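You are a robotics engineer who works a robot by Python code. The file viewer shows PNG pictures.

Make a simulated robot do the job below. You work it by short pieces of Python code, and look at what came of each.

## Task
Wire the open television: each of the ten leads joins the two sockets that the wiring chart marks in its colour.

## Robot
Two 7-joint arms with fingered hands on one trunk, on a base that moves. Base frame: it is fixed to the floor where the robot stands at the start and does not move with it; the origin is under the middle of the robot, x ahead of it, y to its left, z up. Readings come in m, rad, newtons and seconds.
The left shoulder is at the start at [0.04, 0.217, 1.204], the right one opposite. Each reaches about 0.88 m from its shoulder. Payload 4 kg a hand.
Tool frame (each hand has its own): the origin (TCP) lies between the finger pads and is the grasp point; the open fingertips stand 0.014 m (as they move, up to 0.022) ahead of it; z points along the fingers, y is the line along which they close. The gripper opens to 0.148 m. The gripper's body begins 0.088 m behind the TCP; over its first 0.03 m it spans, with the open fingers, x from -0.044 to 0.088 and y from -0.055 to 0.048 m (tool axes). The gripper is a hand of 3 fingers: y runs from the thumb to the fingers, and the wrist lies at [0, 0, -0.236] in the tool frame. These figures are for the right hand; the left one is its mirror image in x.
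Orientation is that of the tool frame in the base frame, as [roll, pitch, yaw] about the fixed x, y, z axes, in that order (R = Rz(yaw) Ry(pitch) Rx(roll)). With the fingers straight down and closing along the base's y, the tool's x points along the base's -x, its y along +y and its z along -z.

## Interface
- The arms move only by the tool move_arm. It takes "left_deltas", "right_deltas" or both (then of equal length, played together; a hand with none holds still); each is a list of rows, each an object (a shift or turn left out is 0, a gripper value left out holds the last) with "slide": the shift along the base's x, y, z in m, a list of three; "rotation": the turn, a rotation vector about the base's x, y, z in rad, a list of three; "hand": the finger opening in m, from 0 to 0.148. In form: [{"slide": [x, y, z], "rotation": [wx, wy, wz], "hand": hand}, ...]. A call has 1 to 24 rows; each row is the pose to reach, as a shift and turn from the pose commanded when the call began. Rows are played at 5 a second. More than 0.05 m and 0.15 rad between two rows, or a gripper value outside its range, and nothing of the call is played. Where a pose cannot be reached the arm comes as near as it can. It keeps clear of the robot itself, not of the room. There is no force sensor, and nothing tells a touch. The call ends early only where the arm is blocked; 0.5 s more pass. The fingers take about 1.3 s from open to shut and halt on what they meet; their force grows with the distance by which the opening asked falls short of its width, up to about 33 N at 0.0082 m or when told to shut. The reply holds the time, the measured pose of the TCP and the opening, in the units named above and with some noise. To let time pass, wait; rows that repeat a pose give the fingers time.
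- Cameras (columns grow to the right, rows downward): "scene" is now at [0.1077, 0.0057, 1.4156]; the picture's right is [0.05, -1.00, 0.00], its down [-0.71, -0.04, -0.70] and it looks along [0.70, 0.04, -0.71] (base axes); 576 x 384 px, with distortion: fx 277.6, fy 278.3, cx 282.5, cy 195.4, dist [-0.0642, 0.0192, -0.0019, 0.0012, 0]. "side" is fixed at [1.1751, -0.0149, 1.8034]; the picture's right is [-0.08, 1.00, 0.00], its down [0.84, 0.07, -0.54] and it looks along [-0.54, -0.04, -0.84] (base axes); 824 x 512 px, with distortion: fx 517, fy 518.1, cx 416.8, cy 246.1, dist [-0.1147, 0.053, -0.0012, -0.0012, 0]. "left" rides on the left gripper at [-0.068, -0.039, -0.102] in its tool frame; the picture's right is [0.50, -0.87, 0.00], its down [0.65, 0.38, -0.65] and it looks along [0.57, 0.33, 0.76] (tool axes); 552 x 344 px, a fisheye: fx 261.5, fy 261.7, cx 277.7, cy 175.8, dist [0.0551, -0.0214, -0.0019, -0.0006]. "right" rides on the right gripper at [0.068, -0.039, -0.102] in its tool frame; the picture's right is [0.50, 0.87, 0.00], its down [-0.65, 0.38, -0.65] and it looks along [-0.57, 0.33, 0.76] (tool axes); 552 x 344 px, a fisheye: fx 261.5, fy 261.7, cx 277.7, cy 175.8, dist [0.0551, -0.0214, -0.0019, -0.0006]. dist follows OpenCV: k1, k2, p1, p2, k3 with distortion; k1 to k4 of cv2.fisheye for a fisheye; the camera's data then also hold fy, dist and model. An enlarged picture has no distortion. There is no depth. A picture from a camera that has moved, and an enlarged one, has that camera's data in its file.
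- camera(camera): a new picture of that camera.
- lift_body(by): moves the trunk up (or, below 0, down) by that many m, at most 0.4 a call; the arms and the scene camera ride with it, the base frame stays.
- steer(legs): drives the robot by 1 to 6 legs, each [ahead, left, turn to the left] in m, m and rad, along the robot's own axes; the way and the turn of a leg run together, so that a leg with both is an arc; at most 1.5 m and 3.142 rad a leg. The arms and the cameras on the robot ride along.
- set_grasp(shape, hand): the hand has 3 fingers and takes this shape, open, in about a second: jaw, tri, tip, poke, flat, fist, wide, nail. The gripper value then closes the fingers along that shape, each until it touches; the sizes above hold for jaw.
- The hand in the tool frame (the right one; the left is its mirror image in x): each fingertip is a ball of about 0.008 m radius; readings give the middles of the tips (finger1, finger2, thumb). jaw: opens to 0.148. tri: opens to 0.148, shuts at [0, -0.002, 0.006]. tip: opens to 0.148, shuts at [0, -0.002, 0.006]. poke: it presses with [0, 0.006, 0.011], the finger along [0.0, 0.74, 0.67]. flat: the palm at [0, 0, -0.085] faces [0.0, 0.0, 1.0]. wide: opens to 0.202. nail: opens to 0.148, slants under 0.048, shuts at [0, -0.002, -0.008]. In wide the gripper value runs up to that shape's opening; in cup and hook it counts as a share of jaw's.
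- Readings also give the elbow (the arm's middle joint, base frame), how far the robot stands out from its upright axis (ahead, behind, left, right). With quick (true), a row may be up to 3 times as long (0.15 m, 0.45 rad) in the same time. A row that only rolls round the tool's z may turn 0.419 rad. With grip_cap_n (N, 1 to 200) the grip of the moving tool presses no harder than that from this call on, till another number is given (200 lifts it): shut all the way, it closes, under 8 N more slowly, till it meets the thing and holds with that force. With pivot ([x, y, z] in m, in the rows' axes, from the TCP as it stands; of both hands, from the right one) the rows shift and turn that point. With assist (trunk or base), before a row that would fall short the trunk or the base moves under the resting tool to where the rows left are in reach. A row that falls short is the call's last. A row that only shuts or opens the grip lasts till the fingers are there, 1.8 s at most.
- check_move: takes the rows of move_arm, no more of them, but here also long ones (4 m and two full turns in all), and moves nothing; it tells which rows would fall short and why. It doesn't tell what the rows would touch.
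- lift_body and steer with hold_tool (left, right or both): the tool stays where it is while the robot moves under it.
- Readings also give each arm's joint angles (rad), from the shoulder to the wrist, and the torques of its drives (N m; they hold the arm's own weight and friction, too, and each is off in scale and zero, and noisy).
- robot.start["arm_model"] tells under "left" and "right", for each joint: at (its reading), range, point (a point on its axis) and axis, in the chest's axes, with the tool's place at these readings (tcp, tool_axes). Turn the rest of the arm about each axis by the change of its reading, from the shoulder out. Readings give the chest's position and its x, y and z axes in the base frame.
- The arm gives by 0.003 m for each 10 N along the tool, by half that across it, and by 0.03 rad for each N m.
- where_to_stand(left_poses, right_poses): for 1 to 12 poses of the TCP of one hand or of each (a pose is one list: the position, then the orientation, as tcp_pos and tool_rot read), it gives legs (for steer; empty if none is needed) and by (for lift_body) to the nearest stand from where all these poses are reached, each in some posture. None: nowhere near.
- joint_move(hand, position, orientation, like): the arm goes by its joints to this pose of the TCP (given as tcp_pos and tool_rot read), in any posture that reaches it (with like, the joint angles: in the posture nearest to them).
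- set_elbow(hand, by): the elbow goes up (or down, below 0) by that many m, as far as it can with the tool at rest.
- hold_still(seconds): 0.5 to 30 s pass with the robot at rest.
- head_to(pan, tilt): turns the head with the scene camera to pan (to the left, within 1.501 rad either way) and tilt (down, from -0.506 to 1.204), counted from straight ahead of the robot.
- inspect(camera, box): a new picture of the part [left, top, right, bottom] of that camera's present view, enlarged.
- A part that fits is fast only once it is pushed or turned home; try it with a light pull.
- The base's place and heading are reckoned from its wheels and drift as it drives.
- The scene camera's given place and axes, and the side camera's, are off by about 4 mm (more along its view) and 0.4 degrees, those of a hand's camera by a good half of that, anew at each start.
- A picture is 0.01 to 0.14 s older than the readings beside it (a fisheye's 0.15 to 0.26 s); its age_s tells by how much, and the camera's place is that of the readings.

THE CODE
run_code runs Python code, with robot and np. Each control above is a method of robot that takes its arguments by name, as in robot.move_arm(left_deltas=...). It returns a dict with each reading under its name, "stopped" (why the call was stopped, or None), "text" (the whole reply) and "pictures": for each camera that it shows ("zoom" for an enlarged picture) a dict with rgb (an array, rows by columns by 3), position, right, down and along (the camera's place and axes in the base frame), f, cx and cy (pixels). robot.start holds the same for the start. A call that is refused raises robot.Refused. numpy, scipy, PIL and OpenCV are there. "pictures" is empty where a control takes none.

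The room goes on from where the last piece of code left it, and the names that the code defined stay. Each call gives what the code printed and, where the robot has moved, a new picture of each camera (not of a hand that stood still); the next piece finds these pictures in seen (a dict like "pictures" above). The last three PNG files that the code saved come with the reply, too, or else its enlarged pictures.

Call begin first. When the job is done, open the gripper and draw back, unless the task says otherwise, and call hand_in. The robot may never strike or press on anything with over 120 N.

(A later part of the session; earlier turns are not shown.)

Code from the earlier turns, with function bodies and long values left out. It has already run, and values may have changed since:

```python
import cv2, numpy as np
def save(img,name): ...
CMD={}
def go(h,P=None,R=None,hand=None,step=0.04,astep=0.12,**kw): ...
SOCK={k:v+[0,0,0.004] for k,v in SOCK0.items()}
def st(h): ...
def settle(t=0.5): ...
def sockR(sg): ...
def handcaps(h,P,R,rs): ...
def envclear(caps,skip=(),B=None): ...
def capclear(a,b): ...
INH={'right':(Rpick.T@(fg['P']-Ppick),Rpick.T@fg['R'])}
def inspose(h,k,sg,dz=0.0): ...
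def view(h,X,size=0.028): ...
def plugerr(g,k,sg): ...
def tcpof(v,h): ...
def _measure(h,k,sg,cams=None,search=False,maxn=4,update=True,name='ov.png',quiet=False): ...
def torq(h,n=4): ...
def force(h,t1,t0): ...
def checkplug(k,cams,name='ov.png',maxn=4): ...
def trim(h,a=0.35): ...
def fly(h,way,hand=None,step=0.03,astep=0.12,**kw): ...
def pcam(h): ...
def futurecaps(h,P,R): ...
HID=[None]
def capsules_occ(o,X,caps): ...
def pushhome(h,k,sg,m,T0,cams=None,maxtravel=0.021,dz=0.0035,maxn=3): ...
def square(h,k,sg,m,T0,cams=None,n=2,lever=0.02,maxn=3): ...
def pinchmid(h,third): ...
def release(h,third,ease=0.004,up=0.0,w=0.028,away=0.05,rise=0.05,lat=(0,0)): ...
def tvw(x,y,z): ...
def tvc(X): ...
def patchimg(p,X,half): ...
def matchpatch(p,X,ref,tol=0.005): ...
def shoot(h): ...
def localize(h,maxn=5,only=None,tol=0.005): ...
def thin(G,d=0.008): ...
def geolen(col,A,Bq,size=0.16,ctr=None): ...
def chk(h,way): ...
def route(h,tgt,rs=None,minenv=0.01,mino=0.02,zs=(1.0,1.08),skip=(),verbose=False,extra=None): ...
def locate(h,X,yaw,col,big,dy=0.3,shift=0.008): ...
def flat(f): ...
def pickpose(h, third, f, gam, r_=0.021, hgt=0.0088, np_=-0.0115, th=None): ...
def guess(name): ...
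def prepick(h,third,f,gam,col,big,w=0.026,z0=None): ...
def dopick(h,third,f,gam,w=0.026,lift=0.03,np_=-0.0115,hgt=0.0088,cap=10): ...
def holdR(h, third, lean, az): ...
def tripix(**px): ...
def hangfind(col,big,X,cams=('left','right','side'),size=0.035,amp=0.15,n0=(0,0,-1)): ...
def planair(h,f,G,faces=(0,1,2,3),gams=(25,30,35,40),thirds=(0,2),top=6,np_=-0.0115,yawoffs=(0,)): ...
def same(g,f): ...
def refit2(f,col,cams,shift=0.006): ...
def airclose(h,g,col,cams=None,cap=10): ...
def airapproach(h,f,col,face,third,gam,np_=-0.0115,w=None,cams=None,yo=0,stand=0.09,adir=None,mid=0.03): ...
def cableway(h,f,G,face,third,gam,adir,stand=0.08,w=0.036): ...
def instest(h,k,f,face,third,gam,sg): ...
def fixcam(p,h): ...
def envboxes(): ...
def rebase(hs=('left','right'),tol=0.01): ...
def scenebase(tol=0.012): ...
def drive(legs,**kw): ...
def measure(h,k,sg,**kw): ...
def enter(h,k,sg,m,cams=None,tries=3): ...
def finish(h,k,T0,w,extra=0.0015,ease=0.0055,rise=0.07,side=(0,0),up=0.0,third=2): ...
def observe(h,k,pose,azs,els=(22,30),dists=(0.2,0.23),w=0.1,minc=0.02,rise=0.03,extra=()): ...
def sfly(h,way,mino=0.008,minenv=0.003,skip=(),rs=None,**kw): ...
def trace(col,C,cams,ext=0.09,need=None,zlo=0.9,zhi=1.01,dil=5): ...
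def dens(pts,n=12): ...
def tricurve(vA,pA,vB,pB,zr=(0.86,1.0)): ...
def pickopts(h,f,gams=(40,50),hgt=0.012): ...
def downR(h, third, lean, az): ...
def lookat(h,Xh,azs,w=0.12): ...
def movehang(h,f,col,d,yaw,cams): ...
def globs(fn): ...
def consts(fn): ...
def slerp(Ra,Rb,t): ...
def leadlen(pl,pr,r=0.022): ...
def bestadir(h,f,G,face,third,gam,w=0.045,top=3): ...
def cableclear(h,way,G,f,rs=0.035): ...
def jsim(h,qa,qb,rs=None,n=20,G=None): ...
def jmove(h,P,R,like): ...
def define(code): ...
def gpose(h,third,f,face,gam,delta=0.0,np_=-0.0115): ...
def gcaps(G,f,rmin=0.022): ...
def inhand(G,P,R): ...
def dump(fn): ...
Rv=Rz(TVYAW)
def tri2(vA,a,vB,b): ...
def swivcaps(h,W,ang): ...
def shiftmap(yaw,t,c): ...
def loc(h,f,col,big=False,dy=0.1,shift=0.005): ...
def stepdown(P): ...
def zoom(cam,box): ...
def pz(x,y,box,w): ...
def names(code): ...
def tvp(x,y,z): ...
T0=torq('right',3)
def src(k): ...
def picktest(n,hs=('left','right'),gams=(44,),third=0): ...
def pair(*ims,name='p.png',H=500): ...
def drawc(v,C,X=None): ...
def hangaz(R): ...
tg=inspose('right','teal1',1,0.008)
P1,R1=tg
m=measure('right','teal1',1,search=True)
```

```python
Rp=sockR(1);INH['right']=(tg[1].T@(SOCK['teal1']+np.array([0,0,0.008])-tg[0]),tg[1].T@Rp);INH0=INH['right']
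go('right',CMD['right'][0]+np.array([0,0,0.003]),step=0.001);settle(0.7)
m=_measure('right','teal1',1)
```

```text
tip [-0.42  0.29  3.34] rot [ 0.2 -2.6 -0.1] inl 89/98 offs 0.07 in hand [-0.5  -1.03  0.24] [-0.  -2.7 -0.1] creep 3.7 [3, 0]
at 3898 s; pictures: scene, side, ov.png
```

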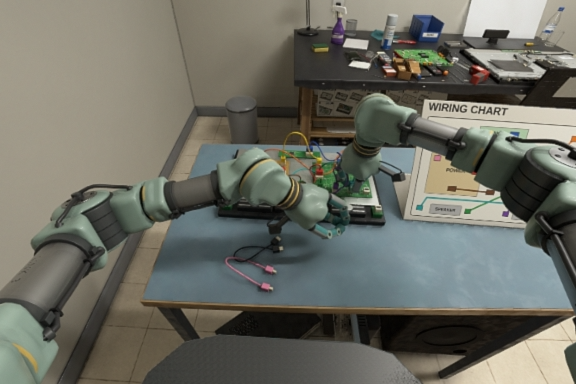

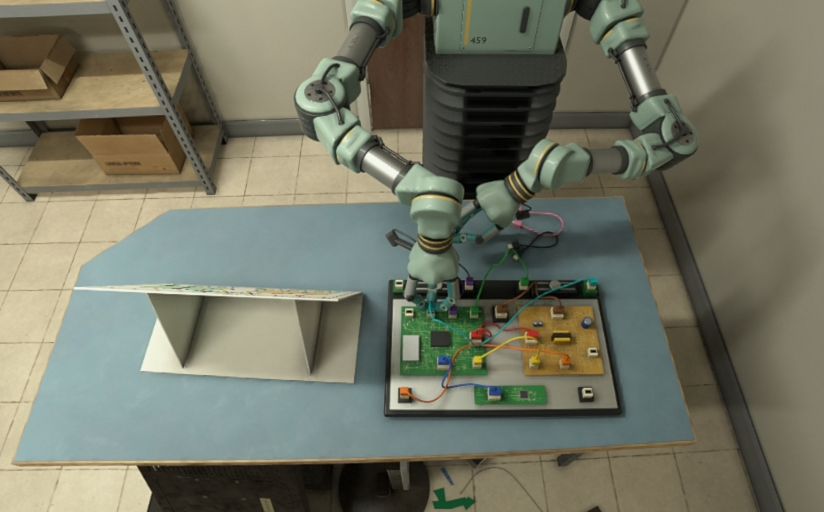

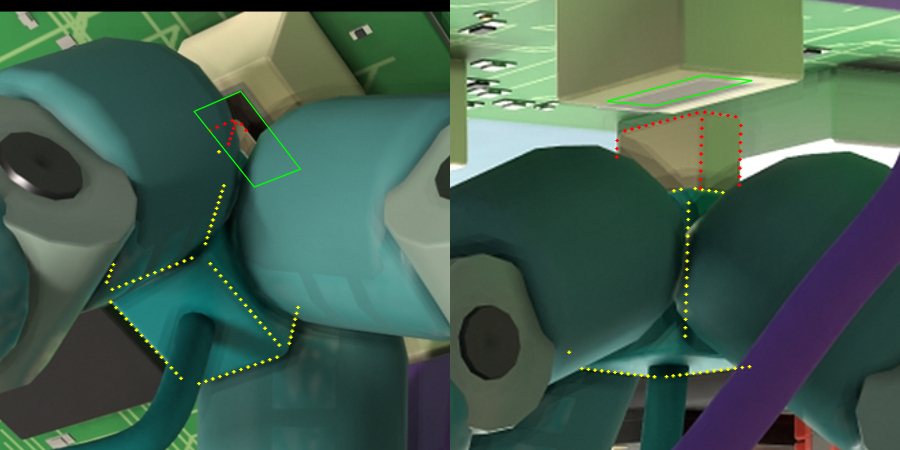

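```python
m,F=insert('right','teal1',1,m)
pair(zrgb('left',[405,100,465,150])[::-1,::-1],zrgb('side',[400,280,490,340]),H=600)
```

```text
tip [0.02 0.25 3.18] rot [ 0.3 -0.5 -0.4] inl 78/91 offs 0.11 in hand [ 0.02 -0.11  0.14] [ 0.2 -0.4 -0.3] creep 2.0 [3, 0]
tip [-0.35 -0.78 -1.04] rot [ 0.2 -1.6  0. ] inl 72/80 offs 0.03 in hand [-0.08 -0.13  0.6 ] [-0.  -1.   0.5] creep 1.7 [3, 0]
  F [-0.8 -0.1  3.5]
entered
True
tip [ 0.3  -0.97 -2.45] rot [-2.4 -0.6  2.7] inl 44/64 offs 0.12 in hand [ 0.48 -0.19  0.1 ] [-2.7  0.1  3.1] creep 1.2 [3, 0]
P [ 0.7381 -0.0295  0.9031] n [-0.0183 -0.162  -0.9866] w [ 0.0731  0.9841 -0.1631] inl 61/79 rms 0.052 [ 0.0812  0.0623  0.1191 -0.0825 -0.0665 -0.1146]
tip [-1.55 -4.6  -0.58] rot [-9.3  1.  -8.4] inl 61/79 offs 0.12 in hand [-1.04 -2.87  1.88] [-9.6  1.8 -8. ] creep 1.2 [3, 0]
  travel 3.0 lat [0. 0.] F [-3.2 -0.9  7. ]
tip [-1.26 -4.73 -2.03] rot [-9.   0.5 -6.8] inl 58/83 offs 0.13 in hand [-0.12 -0.06  0.37] [ 0.2 -0.5  1.6] creep 1.2 [3, 0]
P [ 0.7373 -0.0307  0.9022] n [-0.0753 -0.2245 -0.9715] w [ 0.1956  0.9523 -0.2353] inl 55/79 rms 0.063 [ 0.0979  0.0896  0.1692 -0.0998 -0.0912 -0.1672]
tip [-2.96 -6.24 -1.38] rot [-13.3   3.5 -15.9] inl 55/79 offs 0.17 in hand [-1.23 -1.08  0.89] [-3.9  2.1 -7.6] creep 1.2 [3, 0]
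  travel 6.0 lat [ 0. -1.] F [-2.7  0.4  8.6]
[[  9.4   0.4  -6.8]
 [  5.1  12.  -11. ]
 [ -1.9  -9.   -4.7]]
at 3910 s; pictures: scene, right, side, ov.png, p.png
```

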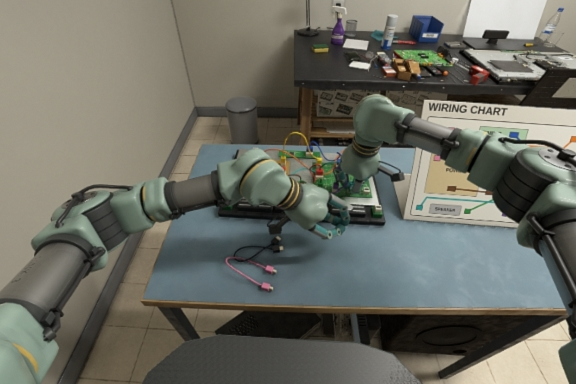

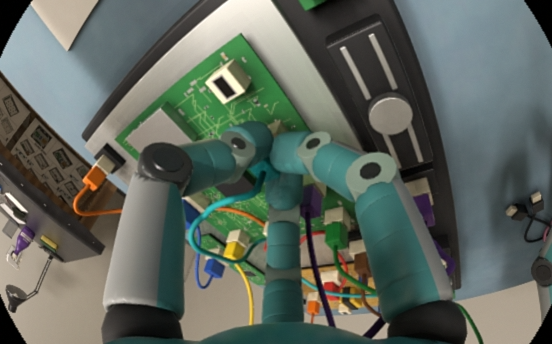

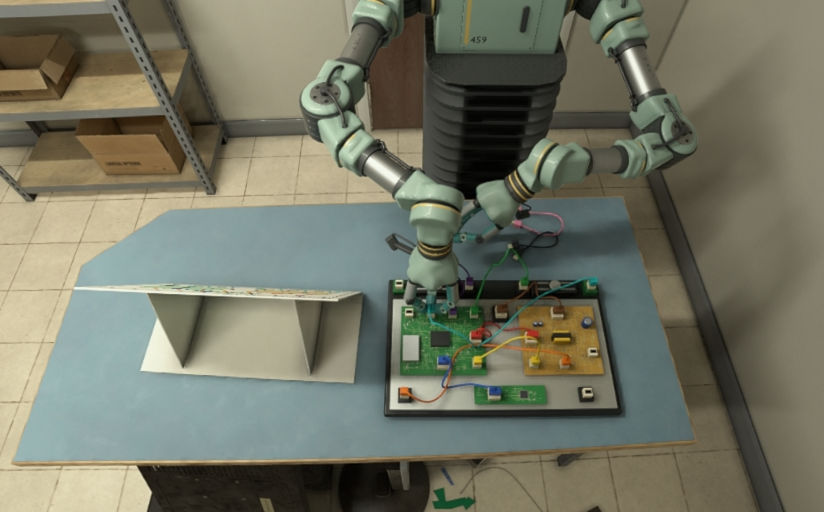

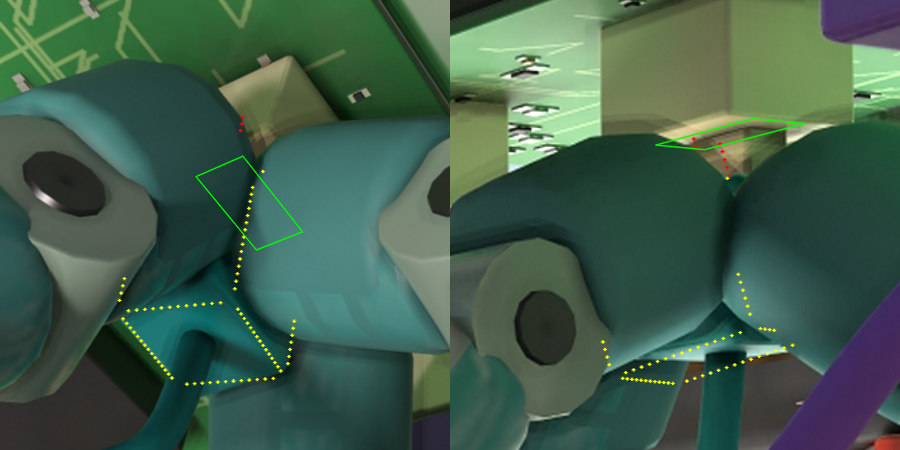

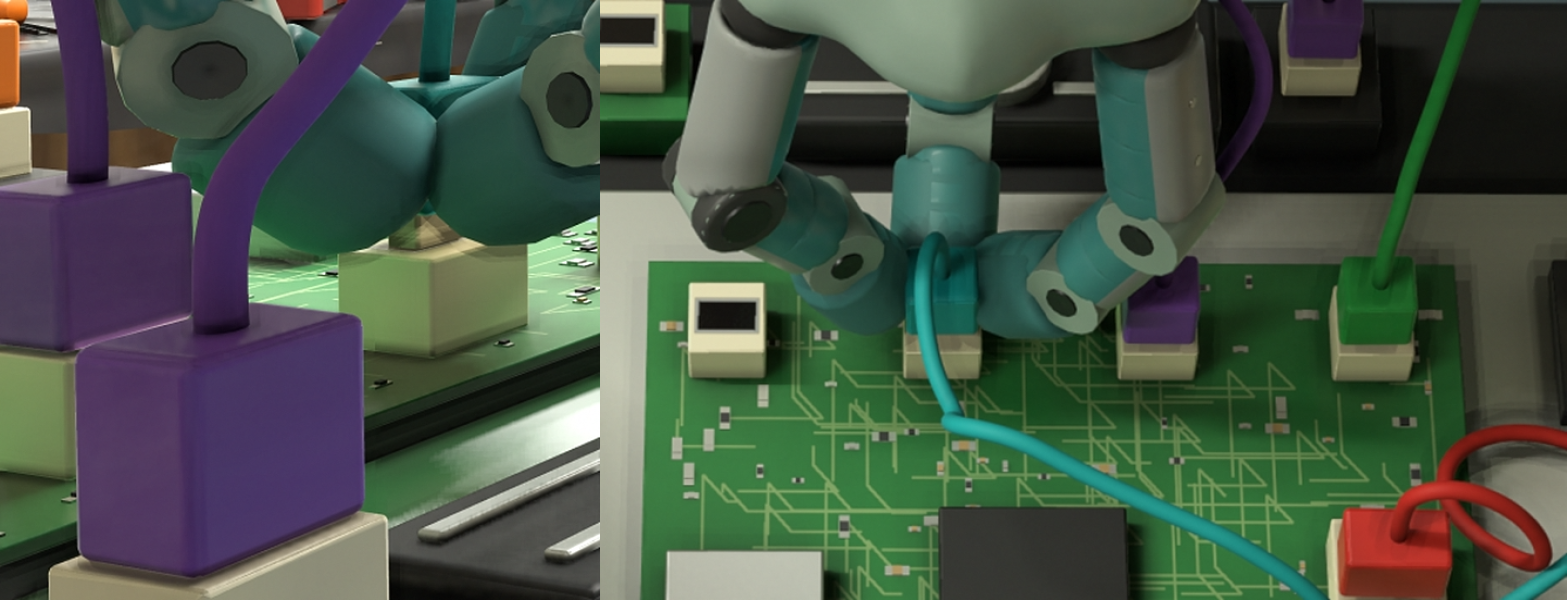

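```python
INH['right']=INH0;HID[0]='teal1'
go('right',CMD['right'][0]+Rv@np.array([0,0.001,0]),step=0.001);settle(0.5)
m=_measure('right','teal1',1,update=False);print(force('right',torq('right',2),T0))
for i in range(2):
    go('right',CMD['right'][0]-np.array([0,0,0.002]),step=0.001);settle(0.5)
    m=_measure('right','teal1',1,update=False);F=force('right',torq('right',2),T0);print(F)
    if F[2]>18: break
pair(zrgb('left',[405,100,465,150])[::-1,::-1],zrgb('side',[400,280,490,340]),H=600)
```

```text
tip [ 1.62 -0.17 -5.17] rot [-2.6 -0.2 -0.1] inl 37/54 offs 0.02 in hand [ 1.08 -0.59 -0.09] [-2.7 -2.5 -0. ] creep 1.2 [4, 0]
[-3.4 -0.9  9.2]
tip [ 1.38  0.5  -9.02] rot [-0.6  0.3 -0.4] inl 40/51 offs 0.02 in hand [ 1.02 -0.27 -0.03] [-0.7 -2.1 -0.4] creep 0.8 [4, 0]
[-2.7 -0.7  7.3]
tip [ 1.03  0.42 -9.4 ] rot [-1.5  0.1  0.2] inl 37/48 offs 0.01 in hand [ 1.21 -0.19 -0.15] [-1.6 -2.2  0.3] creep 1.6 [4, 0]
[-0.9 -0.3  8.6]
at 3917 s; pictures: scene, right, side, ov.png, p.png
```

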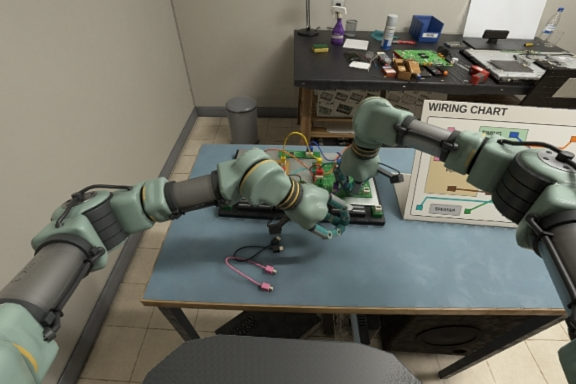

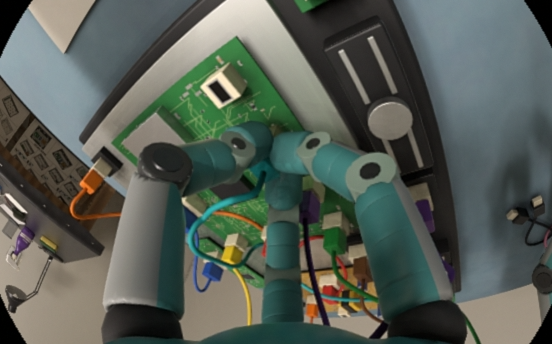

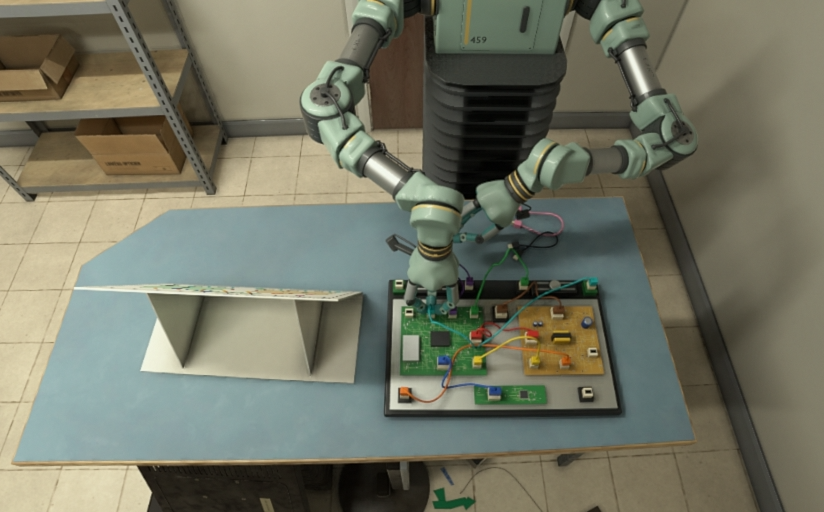

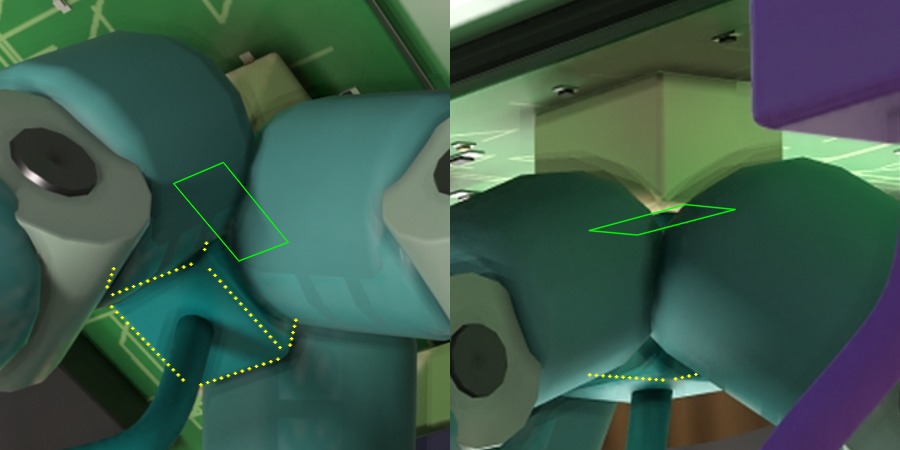

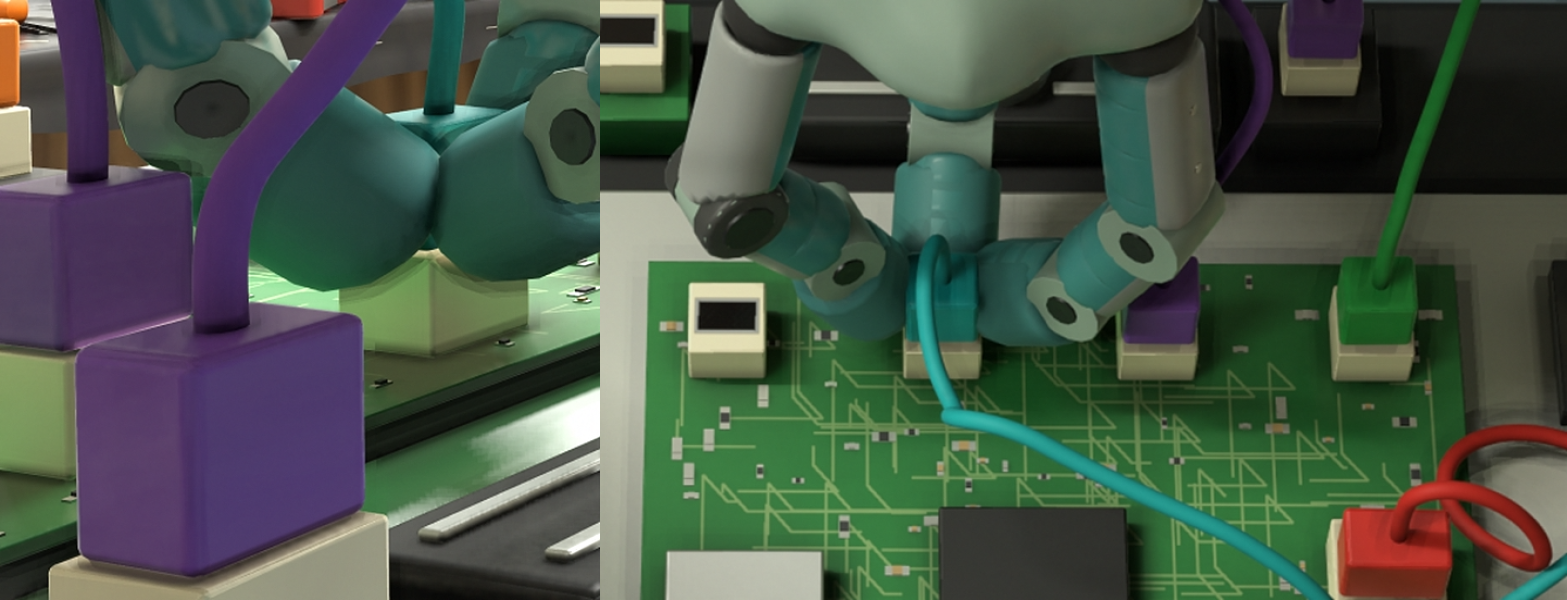

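```python
HID[0]=None
lastpush('right',T0,14,2)
pair(zrgb('left',[405,100,465,150])[::-1,::-1],zrgb('side',[400,280,490,340]),H=600)
hc=handcaps('right',*CMD['right'],[0.016,0.016,0.016]);print(envclear(hc,skip=('teal1',)),capclear(hc,loopcaps()))
```

```text
last [-3.1 -1.3 11.8]
last [-4.  -1.7 15.1]
(-0.0023, 'plug_purple1') 0.0025264776177724452
at 3921 s; pictures: scene, side, p.png
```

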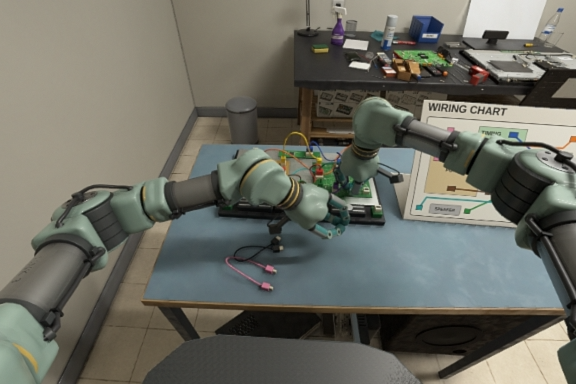

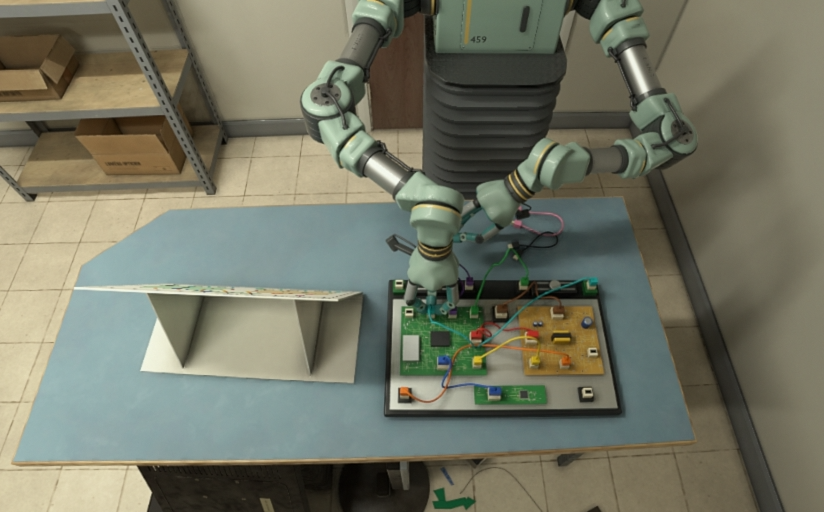

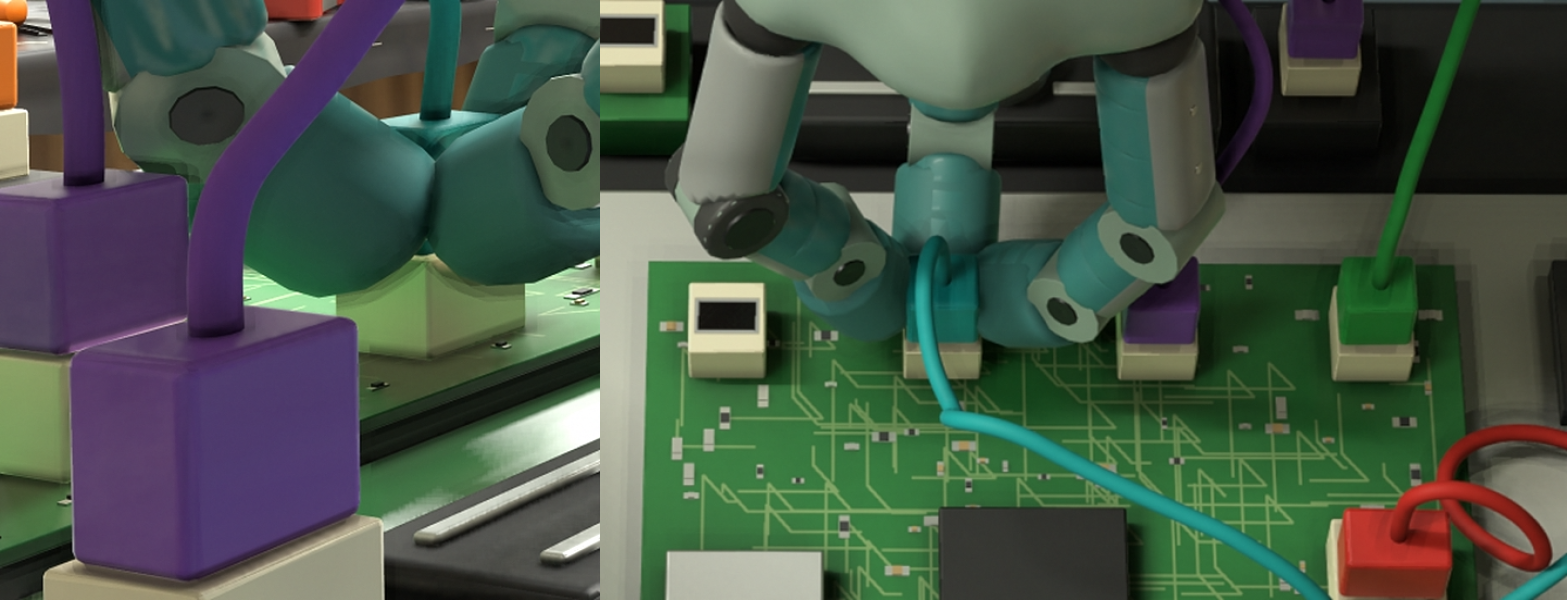

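```python
release('right','teal1',w=0.02,rise=0.02);st('right')
go('right',CMD['right'][0]+np.array([-0.003,-0.003,0.02]),step=0.004);settle(0.6)
_=checkplug('teal1',['left','right'])
pair(zrgb('left',[405,100,465,150])[::-1,::-1],zrgb('side',[400,280,490,340]),H=600)
```

```text
ease [-1.   1.6  7.9]
right tcp [0.7299, -0.027, 0.9293] q [1.506, 0.426, -1.574, 1.278, 1.854, -1.684, -0.63] elbow [0.4877, -0.2349, 1.1761] w 0.0194 tips r [0.0169 0.0173 0.0182]
teal1 gap -0.30 mm [-0.22 -0.21 -8.5 ] [-0.2  0.   0.7] inl 123/147
at 3929 s; pictures: scene, right, side, ov.png, p.png
```

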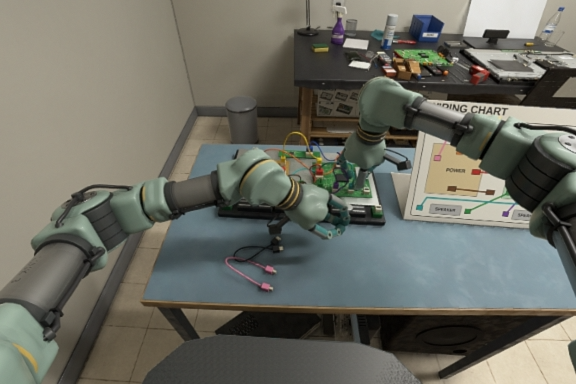

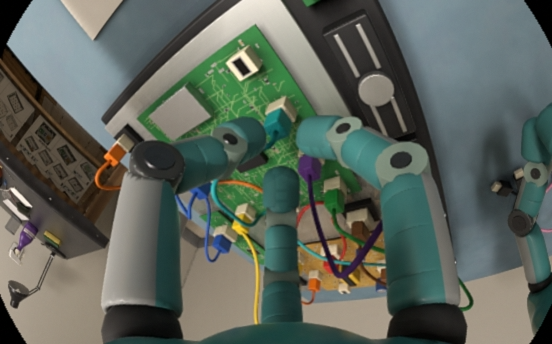

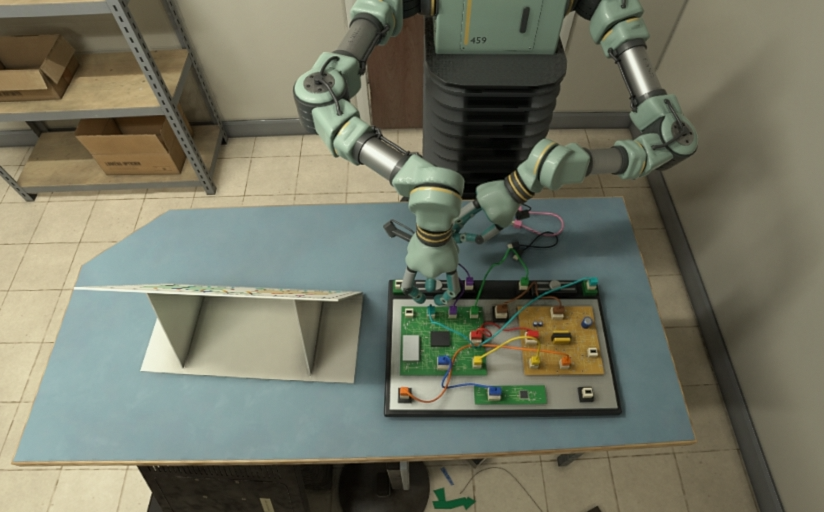

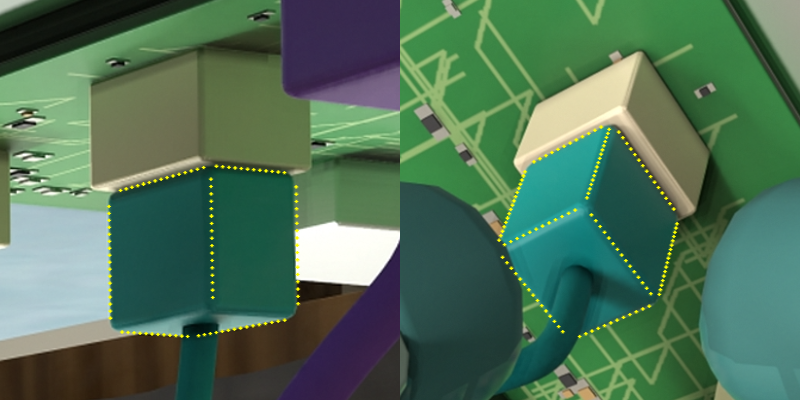

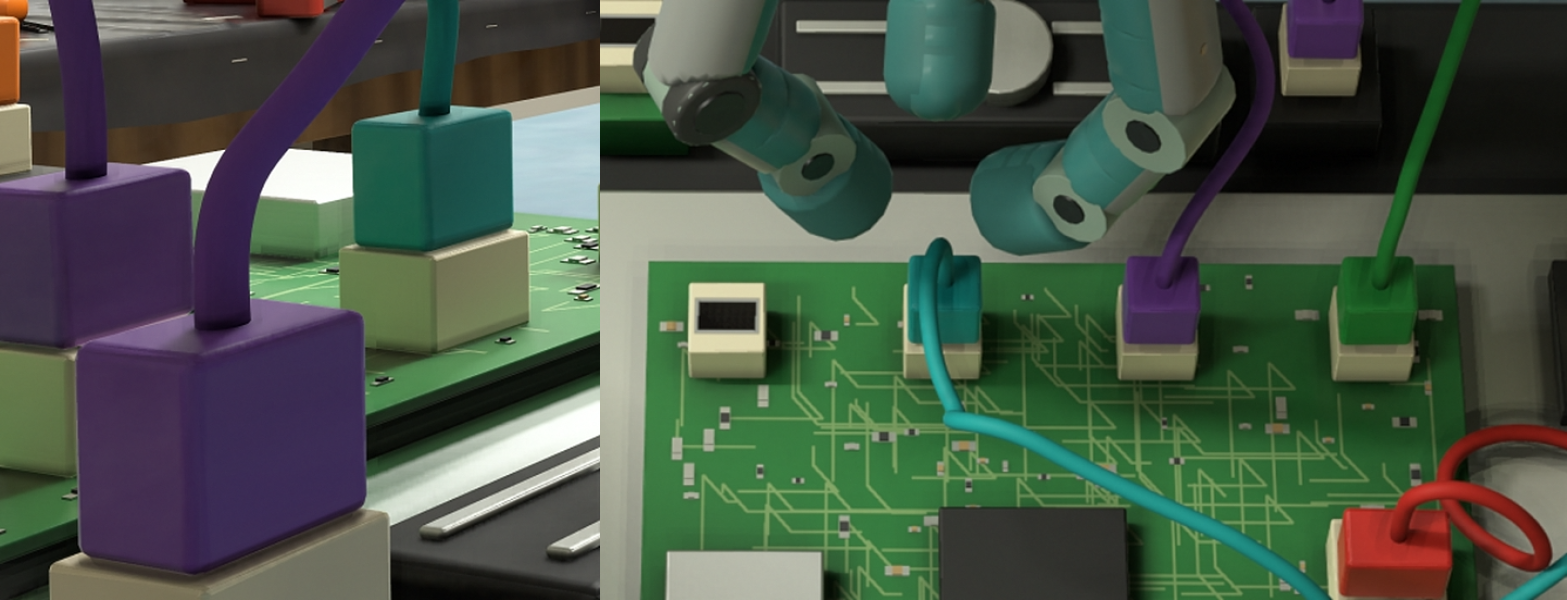

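```python
go('right',CMD['right'][0]+np.array([0,-0.01,0.05]),step=0.006);go('right',CMD['right'][0]+np.array([-0.06,-0.03,0.07]),step=0.012);settle(0.5);st('right')
src('tricurve2');src('findhang');src('gopick');src('tohang')
pair(zrgb('left',[420,80,552,200])[::-1,::-1],zrgb('side',[380,260,630,420]),H=700)
```

```text
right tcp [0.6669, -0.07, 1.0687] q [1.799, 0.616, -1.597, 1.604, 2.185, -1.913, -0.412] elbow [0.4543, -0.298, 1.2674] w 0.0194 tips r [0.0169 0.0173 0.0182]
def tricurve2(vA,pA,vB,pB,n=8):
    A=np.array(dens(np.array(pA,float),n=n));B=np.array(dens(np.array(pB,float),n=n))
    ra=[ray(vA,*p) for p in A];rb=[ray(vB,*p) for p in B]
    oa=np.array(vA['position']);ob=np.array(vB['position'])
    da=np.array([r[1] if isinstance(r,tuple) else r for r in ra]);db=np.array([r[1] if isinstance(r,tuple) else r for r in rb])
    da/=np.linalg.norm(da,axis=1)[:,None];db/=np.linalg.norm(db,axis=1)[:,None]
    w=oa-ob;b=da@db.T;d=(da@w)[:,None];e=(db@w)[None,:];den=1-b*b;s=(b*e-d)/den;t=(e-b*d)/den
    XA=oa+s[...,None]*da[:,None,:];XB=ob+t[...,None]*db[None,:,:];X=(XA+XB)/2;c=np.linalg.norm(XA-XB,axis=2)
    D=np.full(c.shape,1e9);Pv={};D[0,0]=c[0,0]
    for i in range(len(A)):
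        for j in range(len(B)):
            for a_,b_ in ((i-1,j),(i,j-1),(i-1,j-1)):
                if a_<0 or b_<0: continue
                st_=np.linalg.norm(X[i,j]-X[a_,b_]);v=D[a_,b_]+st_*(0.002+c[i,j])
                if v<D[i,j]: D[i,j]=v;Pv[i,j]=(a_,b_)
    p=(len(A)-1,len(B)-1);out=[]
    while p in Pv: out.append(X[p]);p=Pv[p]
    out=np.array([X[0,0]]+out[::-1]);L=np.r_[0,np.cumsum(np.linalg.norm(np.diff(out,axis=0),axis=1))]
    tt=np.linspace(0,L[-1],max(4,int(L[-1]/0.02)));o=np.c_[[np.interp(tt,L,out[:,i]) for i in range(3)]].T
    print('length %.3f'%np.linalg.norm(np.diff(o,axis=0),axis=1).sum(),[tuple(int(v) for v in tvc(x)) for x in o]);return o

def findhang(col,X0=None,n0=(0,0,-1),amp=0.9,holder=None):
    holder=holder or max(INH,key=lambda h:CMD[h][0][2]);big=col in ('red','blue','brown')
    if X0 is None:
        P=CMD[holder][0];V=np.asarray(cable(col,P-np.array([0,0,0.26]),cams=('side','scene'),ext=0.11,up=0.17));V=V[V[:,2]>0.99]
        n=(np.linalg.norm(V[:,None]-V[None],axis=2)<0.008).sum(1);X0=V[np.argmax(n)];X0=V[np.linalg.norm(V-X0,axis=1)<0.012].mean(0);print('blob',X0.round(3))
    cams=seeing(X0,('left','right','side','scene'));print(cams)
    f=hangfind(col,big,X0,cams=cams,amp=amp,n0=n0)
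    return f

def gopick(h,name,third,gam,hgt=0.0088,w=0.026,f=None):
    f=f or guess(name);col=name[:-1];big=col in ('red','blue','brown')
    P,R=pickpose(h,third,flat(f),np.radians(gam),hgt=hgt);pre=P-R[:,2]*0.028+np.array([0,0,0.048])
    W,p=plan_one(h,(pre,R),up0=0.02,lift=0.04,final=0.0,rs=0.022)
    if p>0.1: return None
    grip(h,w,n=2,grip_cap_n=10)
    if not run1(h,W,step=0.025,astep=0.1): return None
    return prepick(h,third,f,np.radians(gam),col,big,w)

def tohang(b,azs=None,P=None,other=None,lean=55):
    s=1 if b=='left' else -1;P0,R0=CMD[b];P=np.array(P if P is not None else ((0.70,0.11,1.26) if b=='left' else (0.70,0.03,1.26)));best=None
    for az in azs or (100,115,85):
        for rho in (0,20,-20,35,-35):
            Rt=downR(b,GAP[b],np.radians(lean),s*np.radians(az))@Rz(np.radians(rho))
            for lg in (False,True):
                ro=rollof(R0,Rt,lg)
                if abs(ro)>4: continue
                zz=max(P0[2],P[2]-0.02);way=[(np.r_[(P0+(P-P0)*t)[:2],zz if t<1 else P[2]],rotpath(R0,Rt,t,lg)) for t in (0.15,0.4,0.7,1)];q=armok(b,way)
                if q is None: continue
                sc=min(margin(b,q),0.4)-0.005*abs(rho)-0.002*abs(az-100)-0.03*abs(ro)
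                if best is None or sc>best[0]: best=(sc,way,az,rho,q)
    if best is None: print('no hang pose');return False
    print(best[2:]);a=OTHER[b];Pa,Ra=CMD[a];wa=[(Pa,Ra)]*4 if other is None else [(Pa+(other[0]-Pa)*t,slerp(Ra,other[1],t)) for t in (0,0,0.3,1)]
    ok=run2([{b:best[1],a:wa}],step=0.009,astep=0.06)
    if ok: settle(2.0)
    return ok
at 3934 s; pictures: scene, right, side, p.png
```

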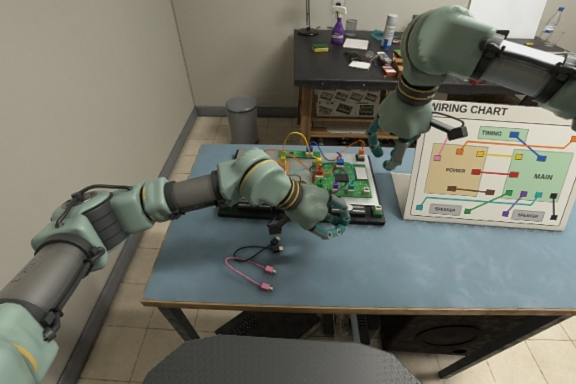

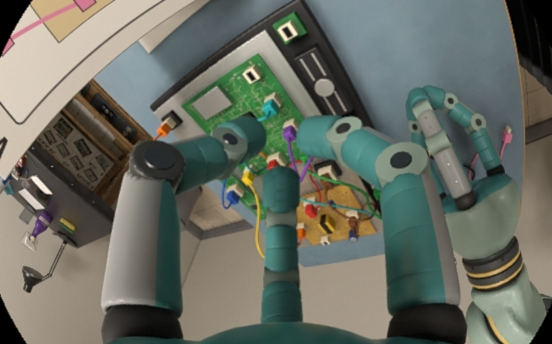

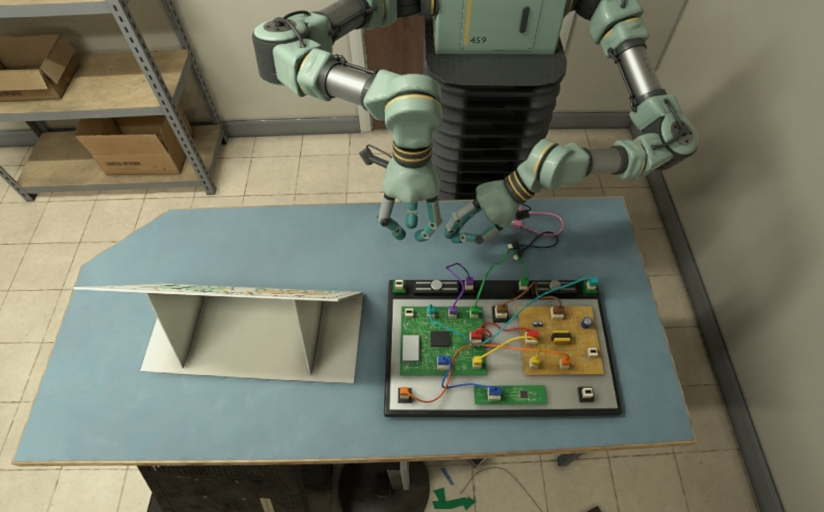

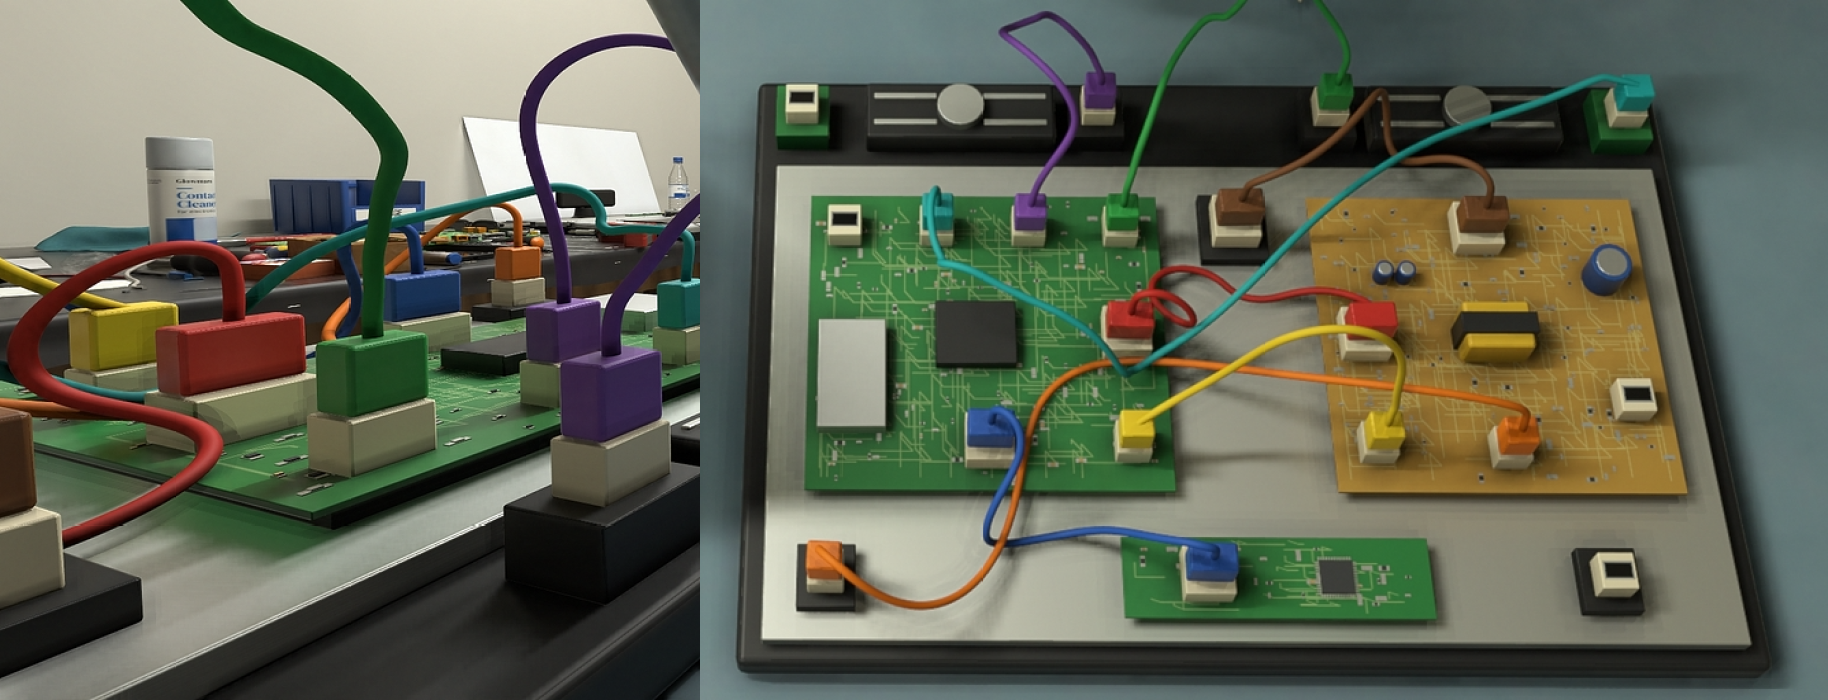

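```python
dump(checkplug)
ims=[]
for k in ['red2','green1','purple1','yellow2','blue1','orange2']:
    v=view('left',SOCK[k]+np.array([0,0,0.002]),0.02)
    im=np.array(v['rgb'])[::-1,::-1];ims.append(im)
import cv2
ims=[cv2.resize(i,(600,600)) for i in ims]
save(np.vstack([np.hstack(ims[:3]),np.hstack(ims[3:])]),'p.png')
```

```text
checkplug : DIM BIG k [] [] =>D; SOCK k [] (0, 0, -0.0002) + =>vs; cams =>c; view c X (0, 0, 0.004) + 0.028 () =>v, vs; append c OTHER ? applyloc v localize c, maxn () () v () D copy () =>D0; 0.0001 D0 3 6 fitplug vs X sockR 1 () D0 (1.5, 1, 0.7, 0.5, 0.4) 0.0002 X <code object <lambda> at 0x7fbf20198c90, file "code61", line 12> ('rngs', 'voff', 'prior') () =>g, vs; g 'views' D, g 'D' plugerr g, k 1 () =>e, a; print k 'gap %.2f mm' g 'P' [] 2 [] X 2 [] - 1000 * % np round e 2 () np round a 1 () 'inl %d/%d' g 'inl' [] g 'n' [] % () D0, g 'D' name ? show g, name () g RET
at 3934 s; pictures: p.png
```

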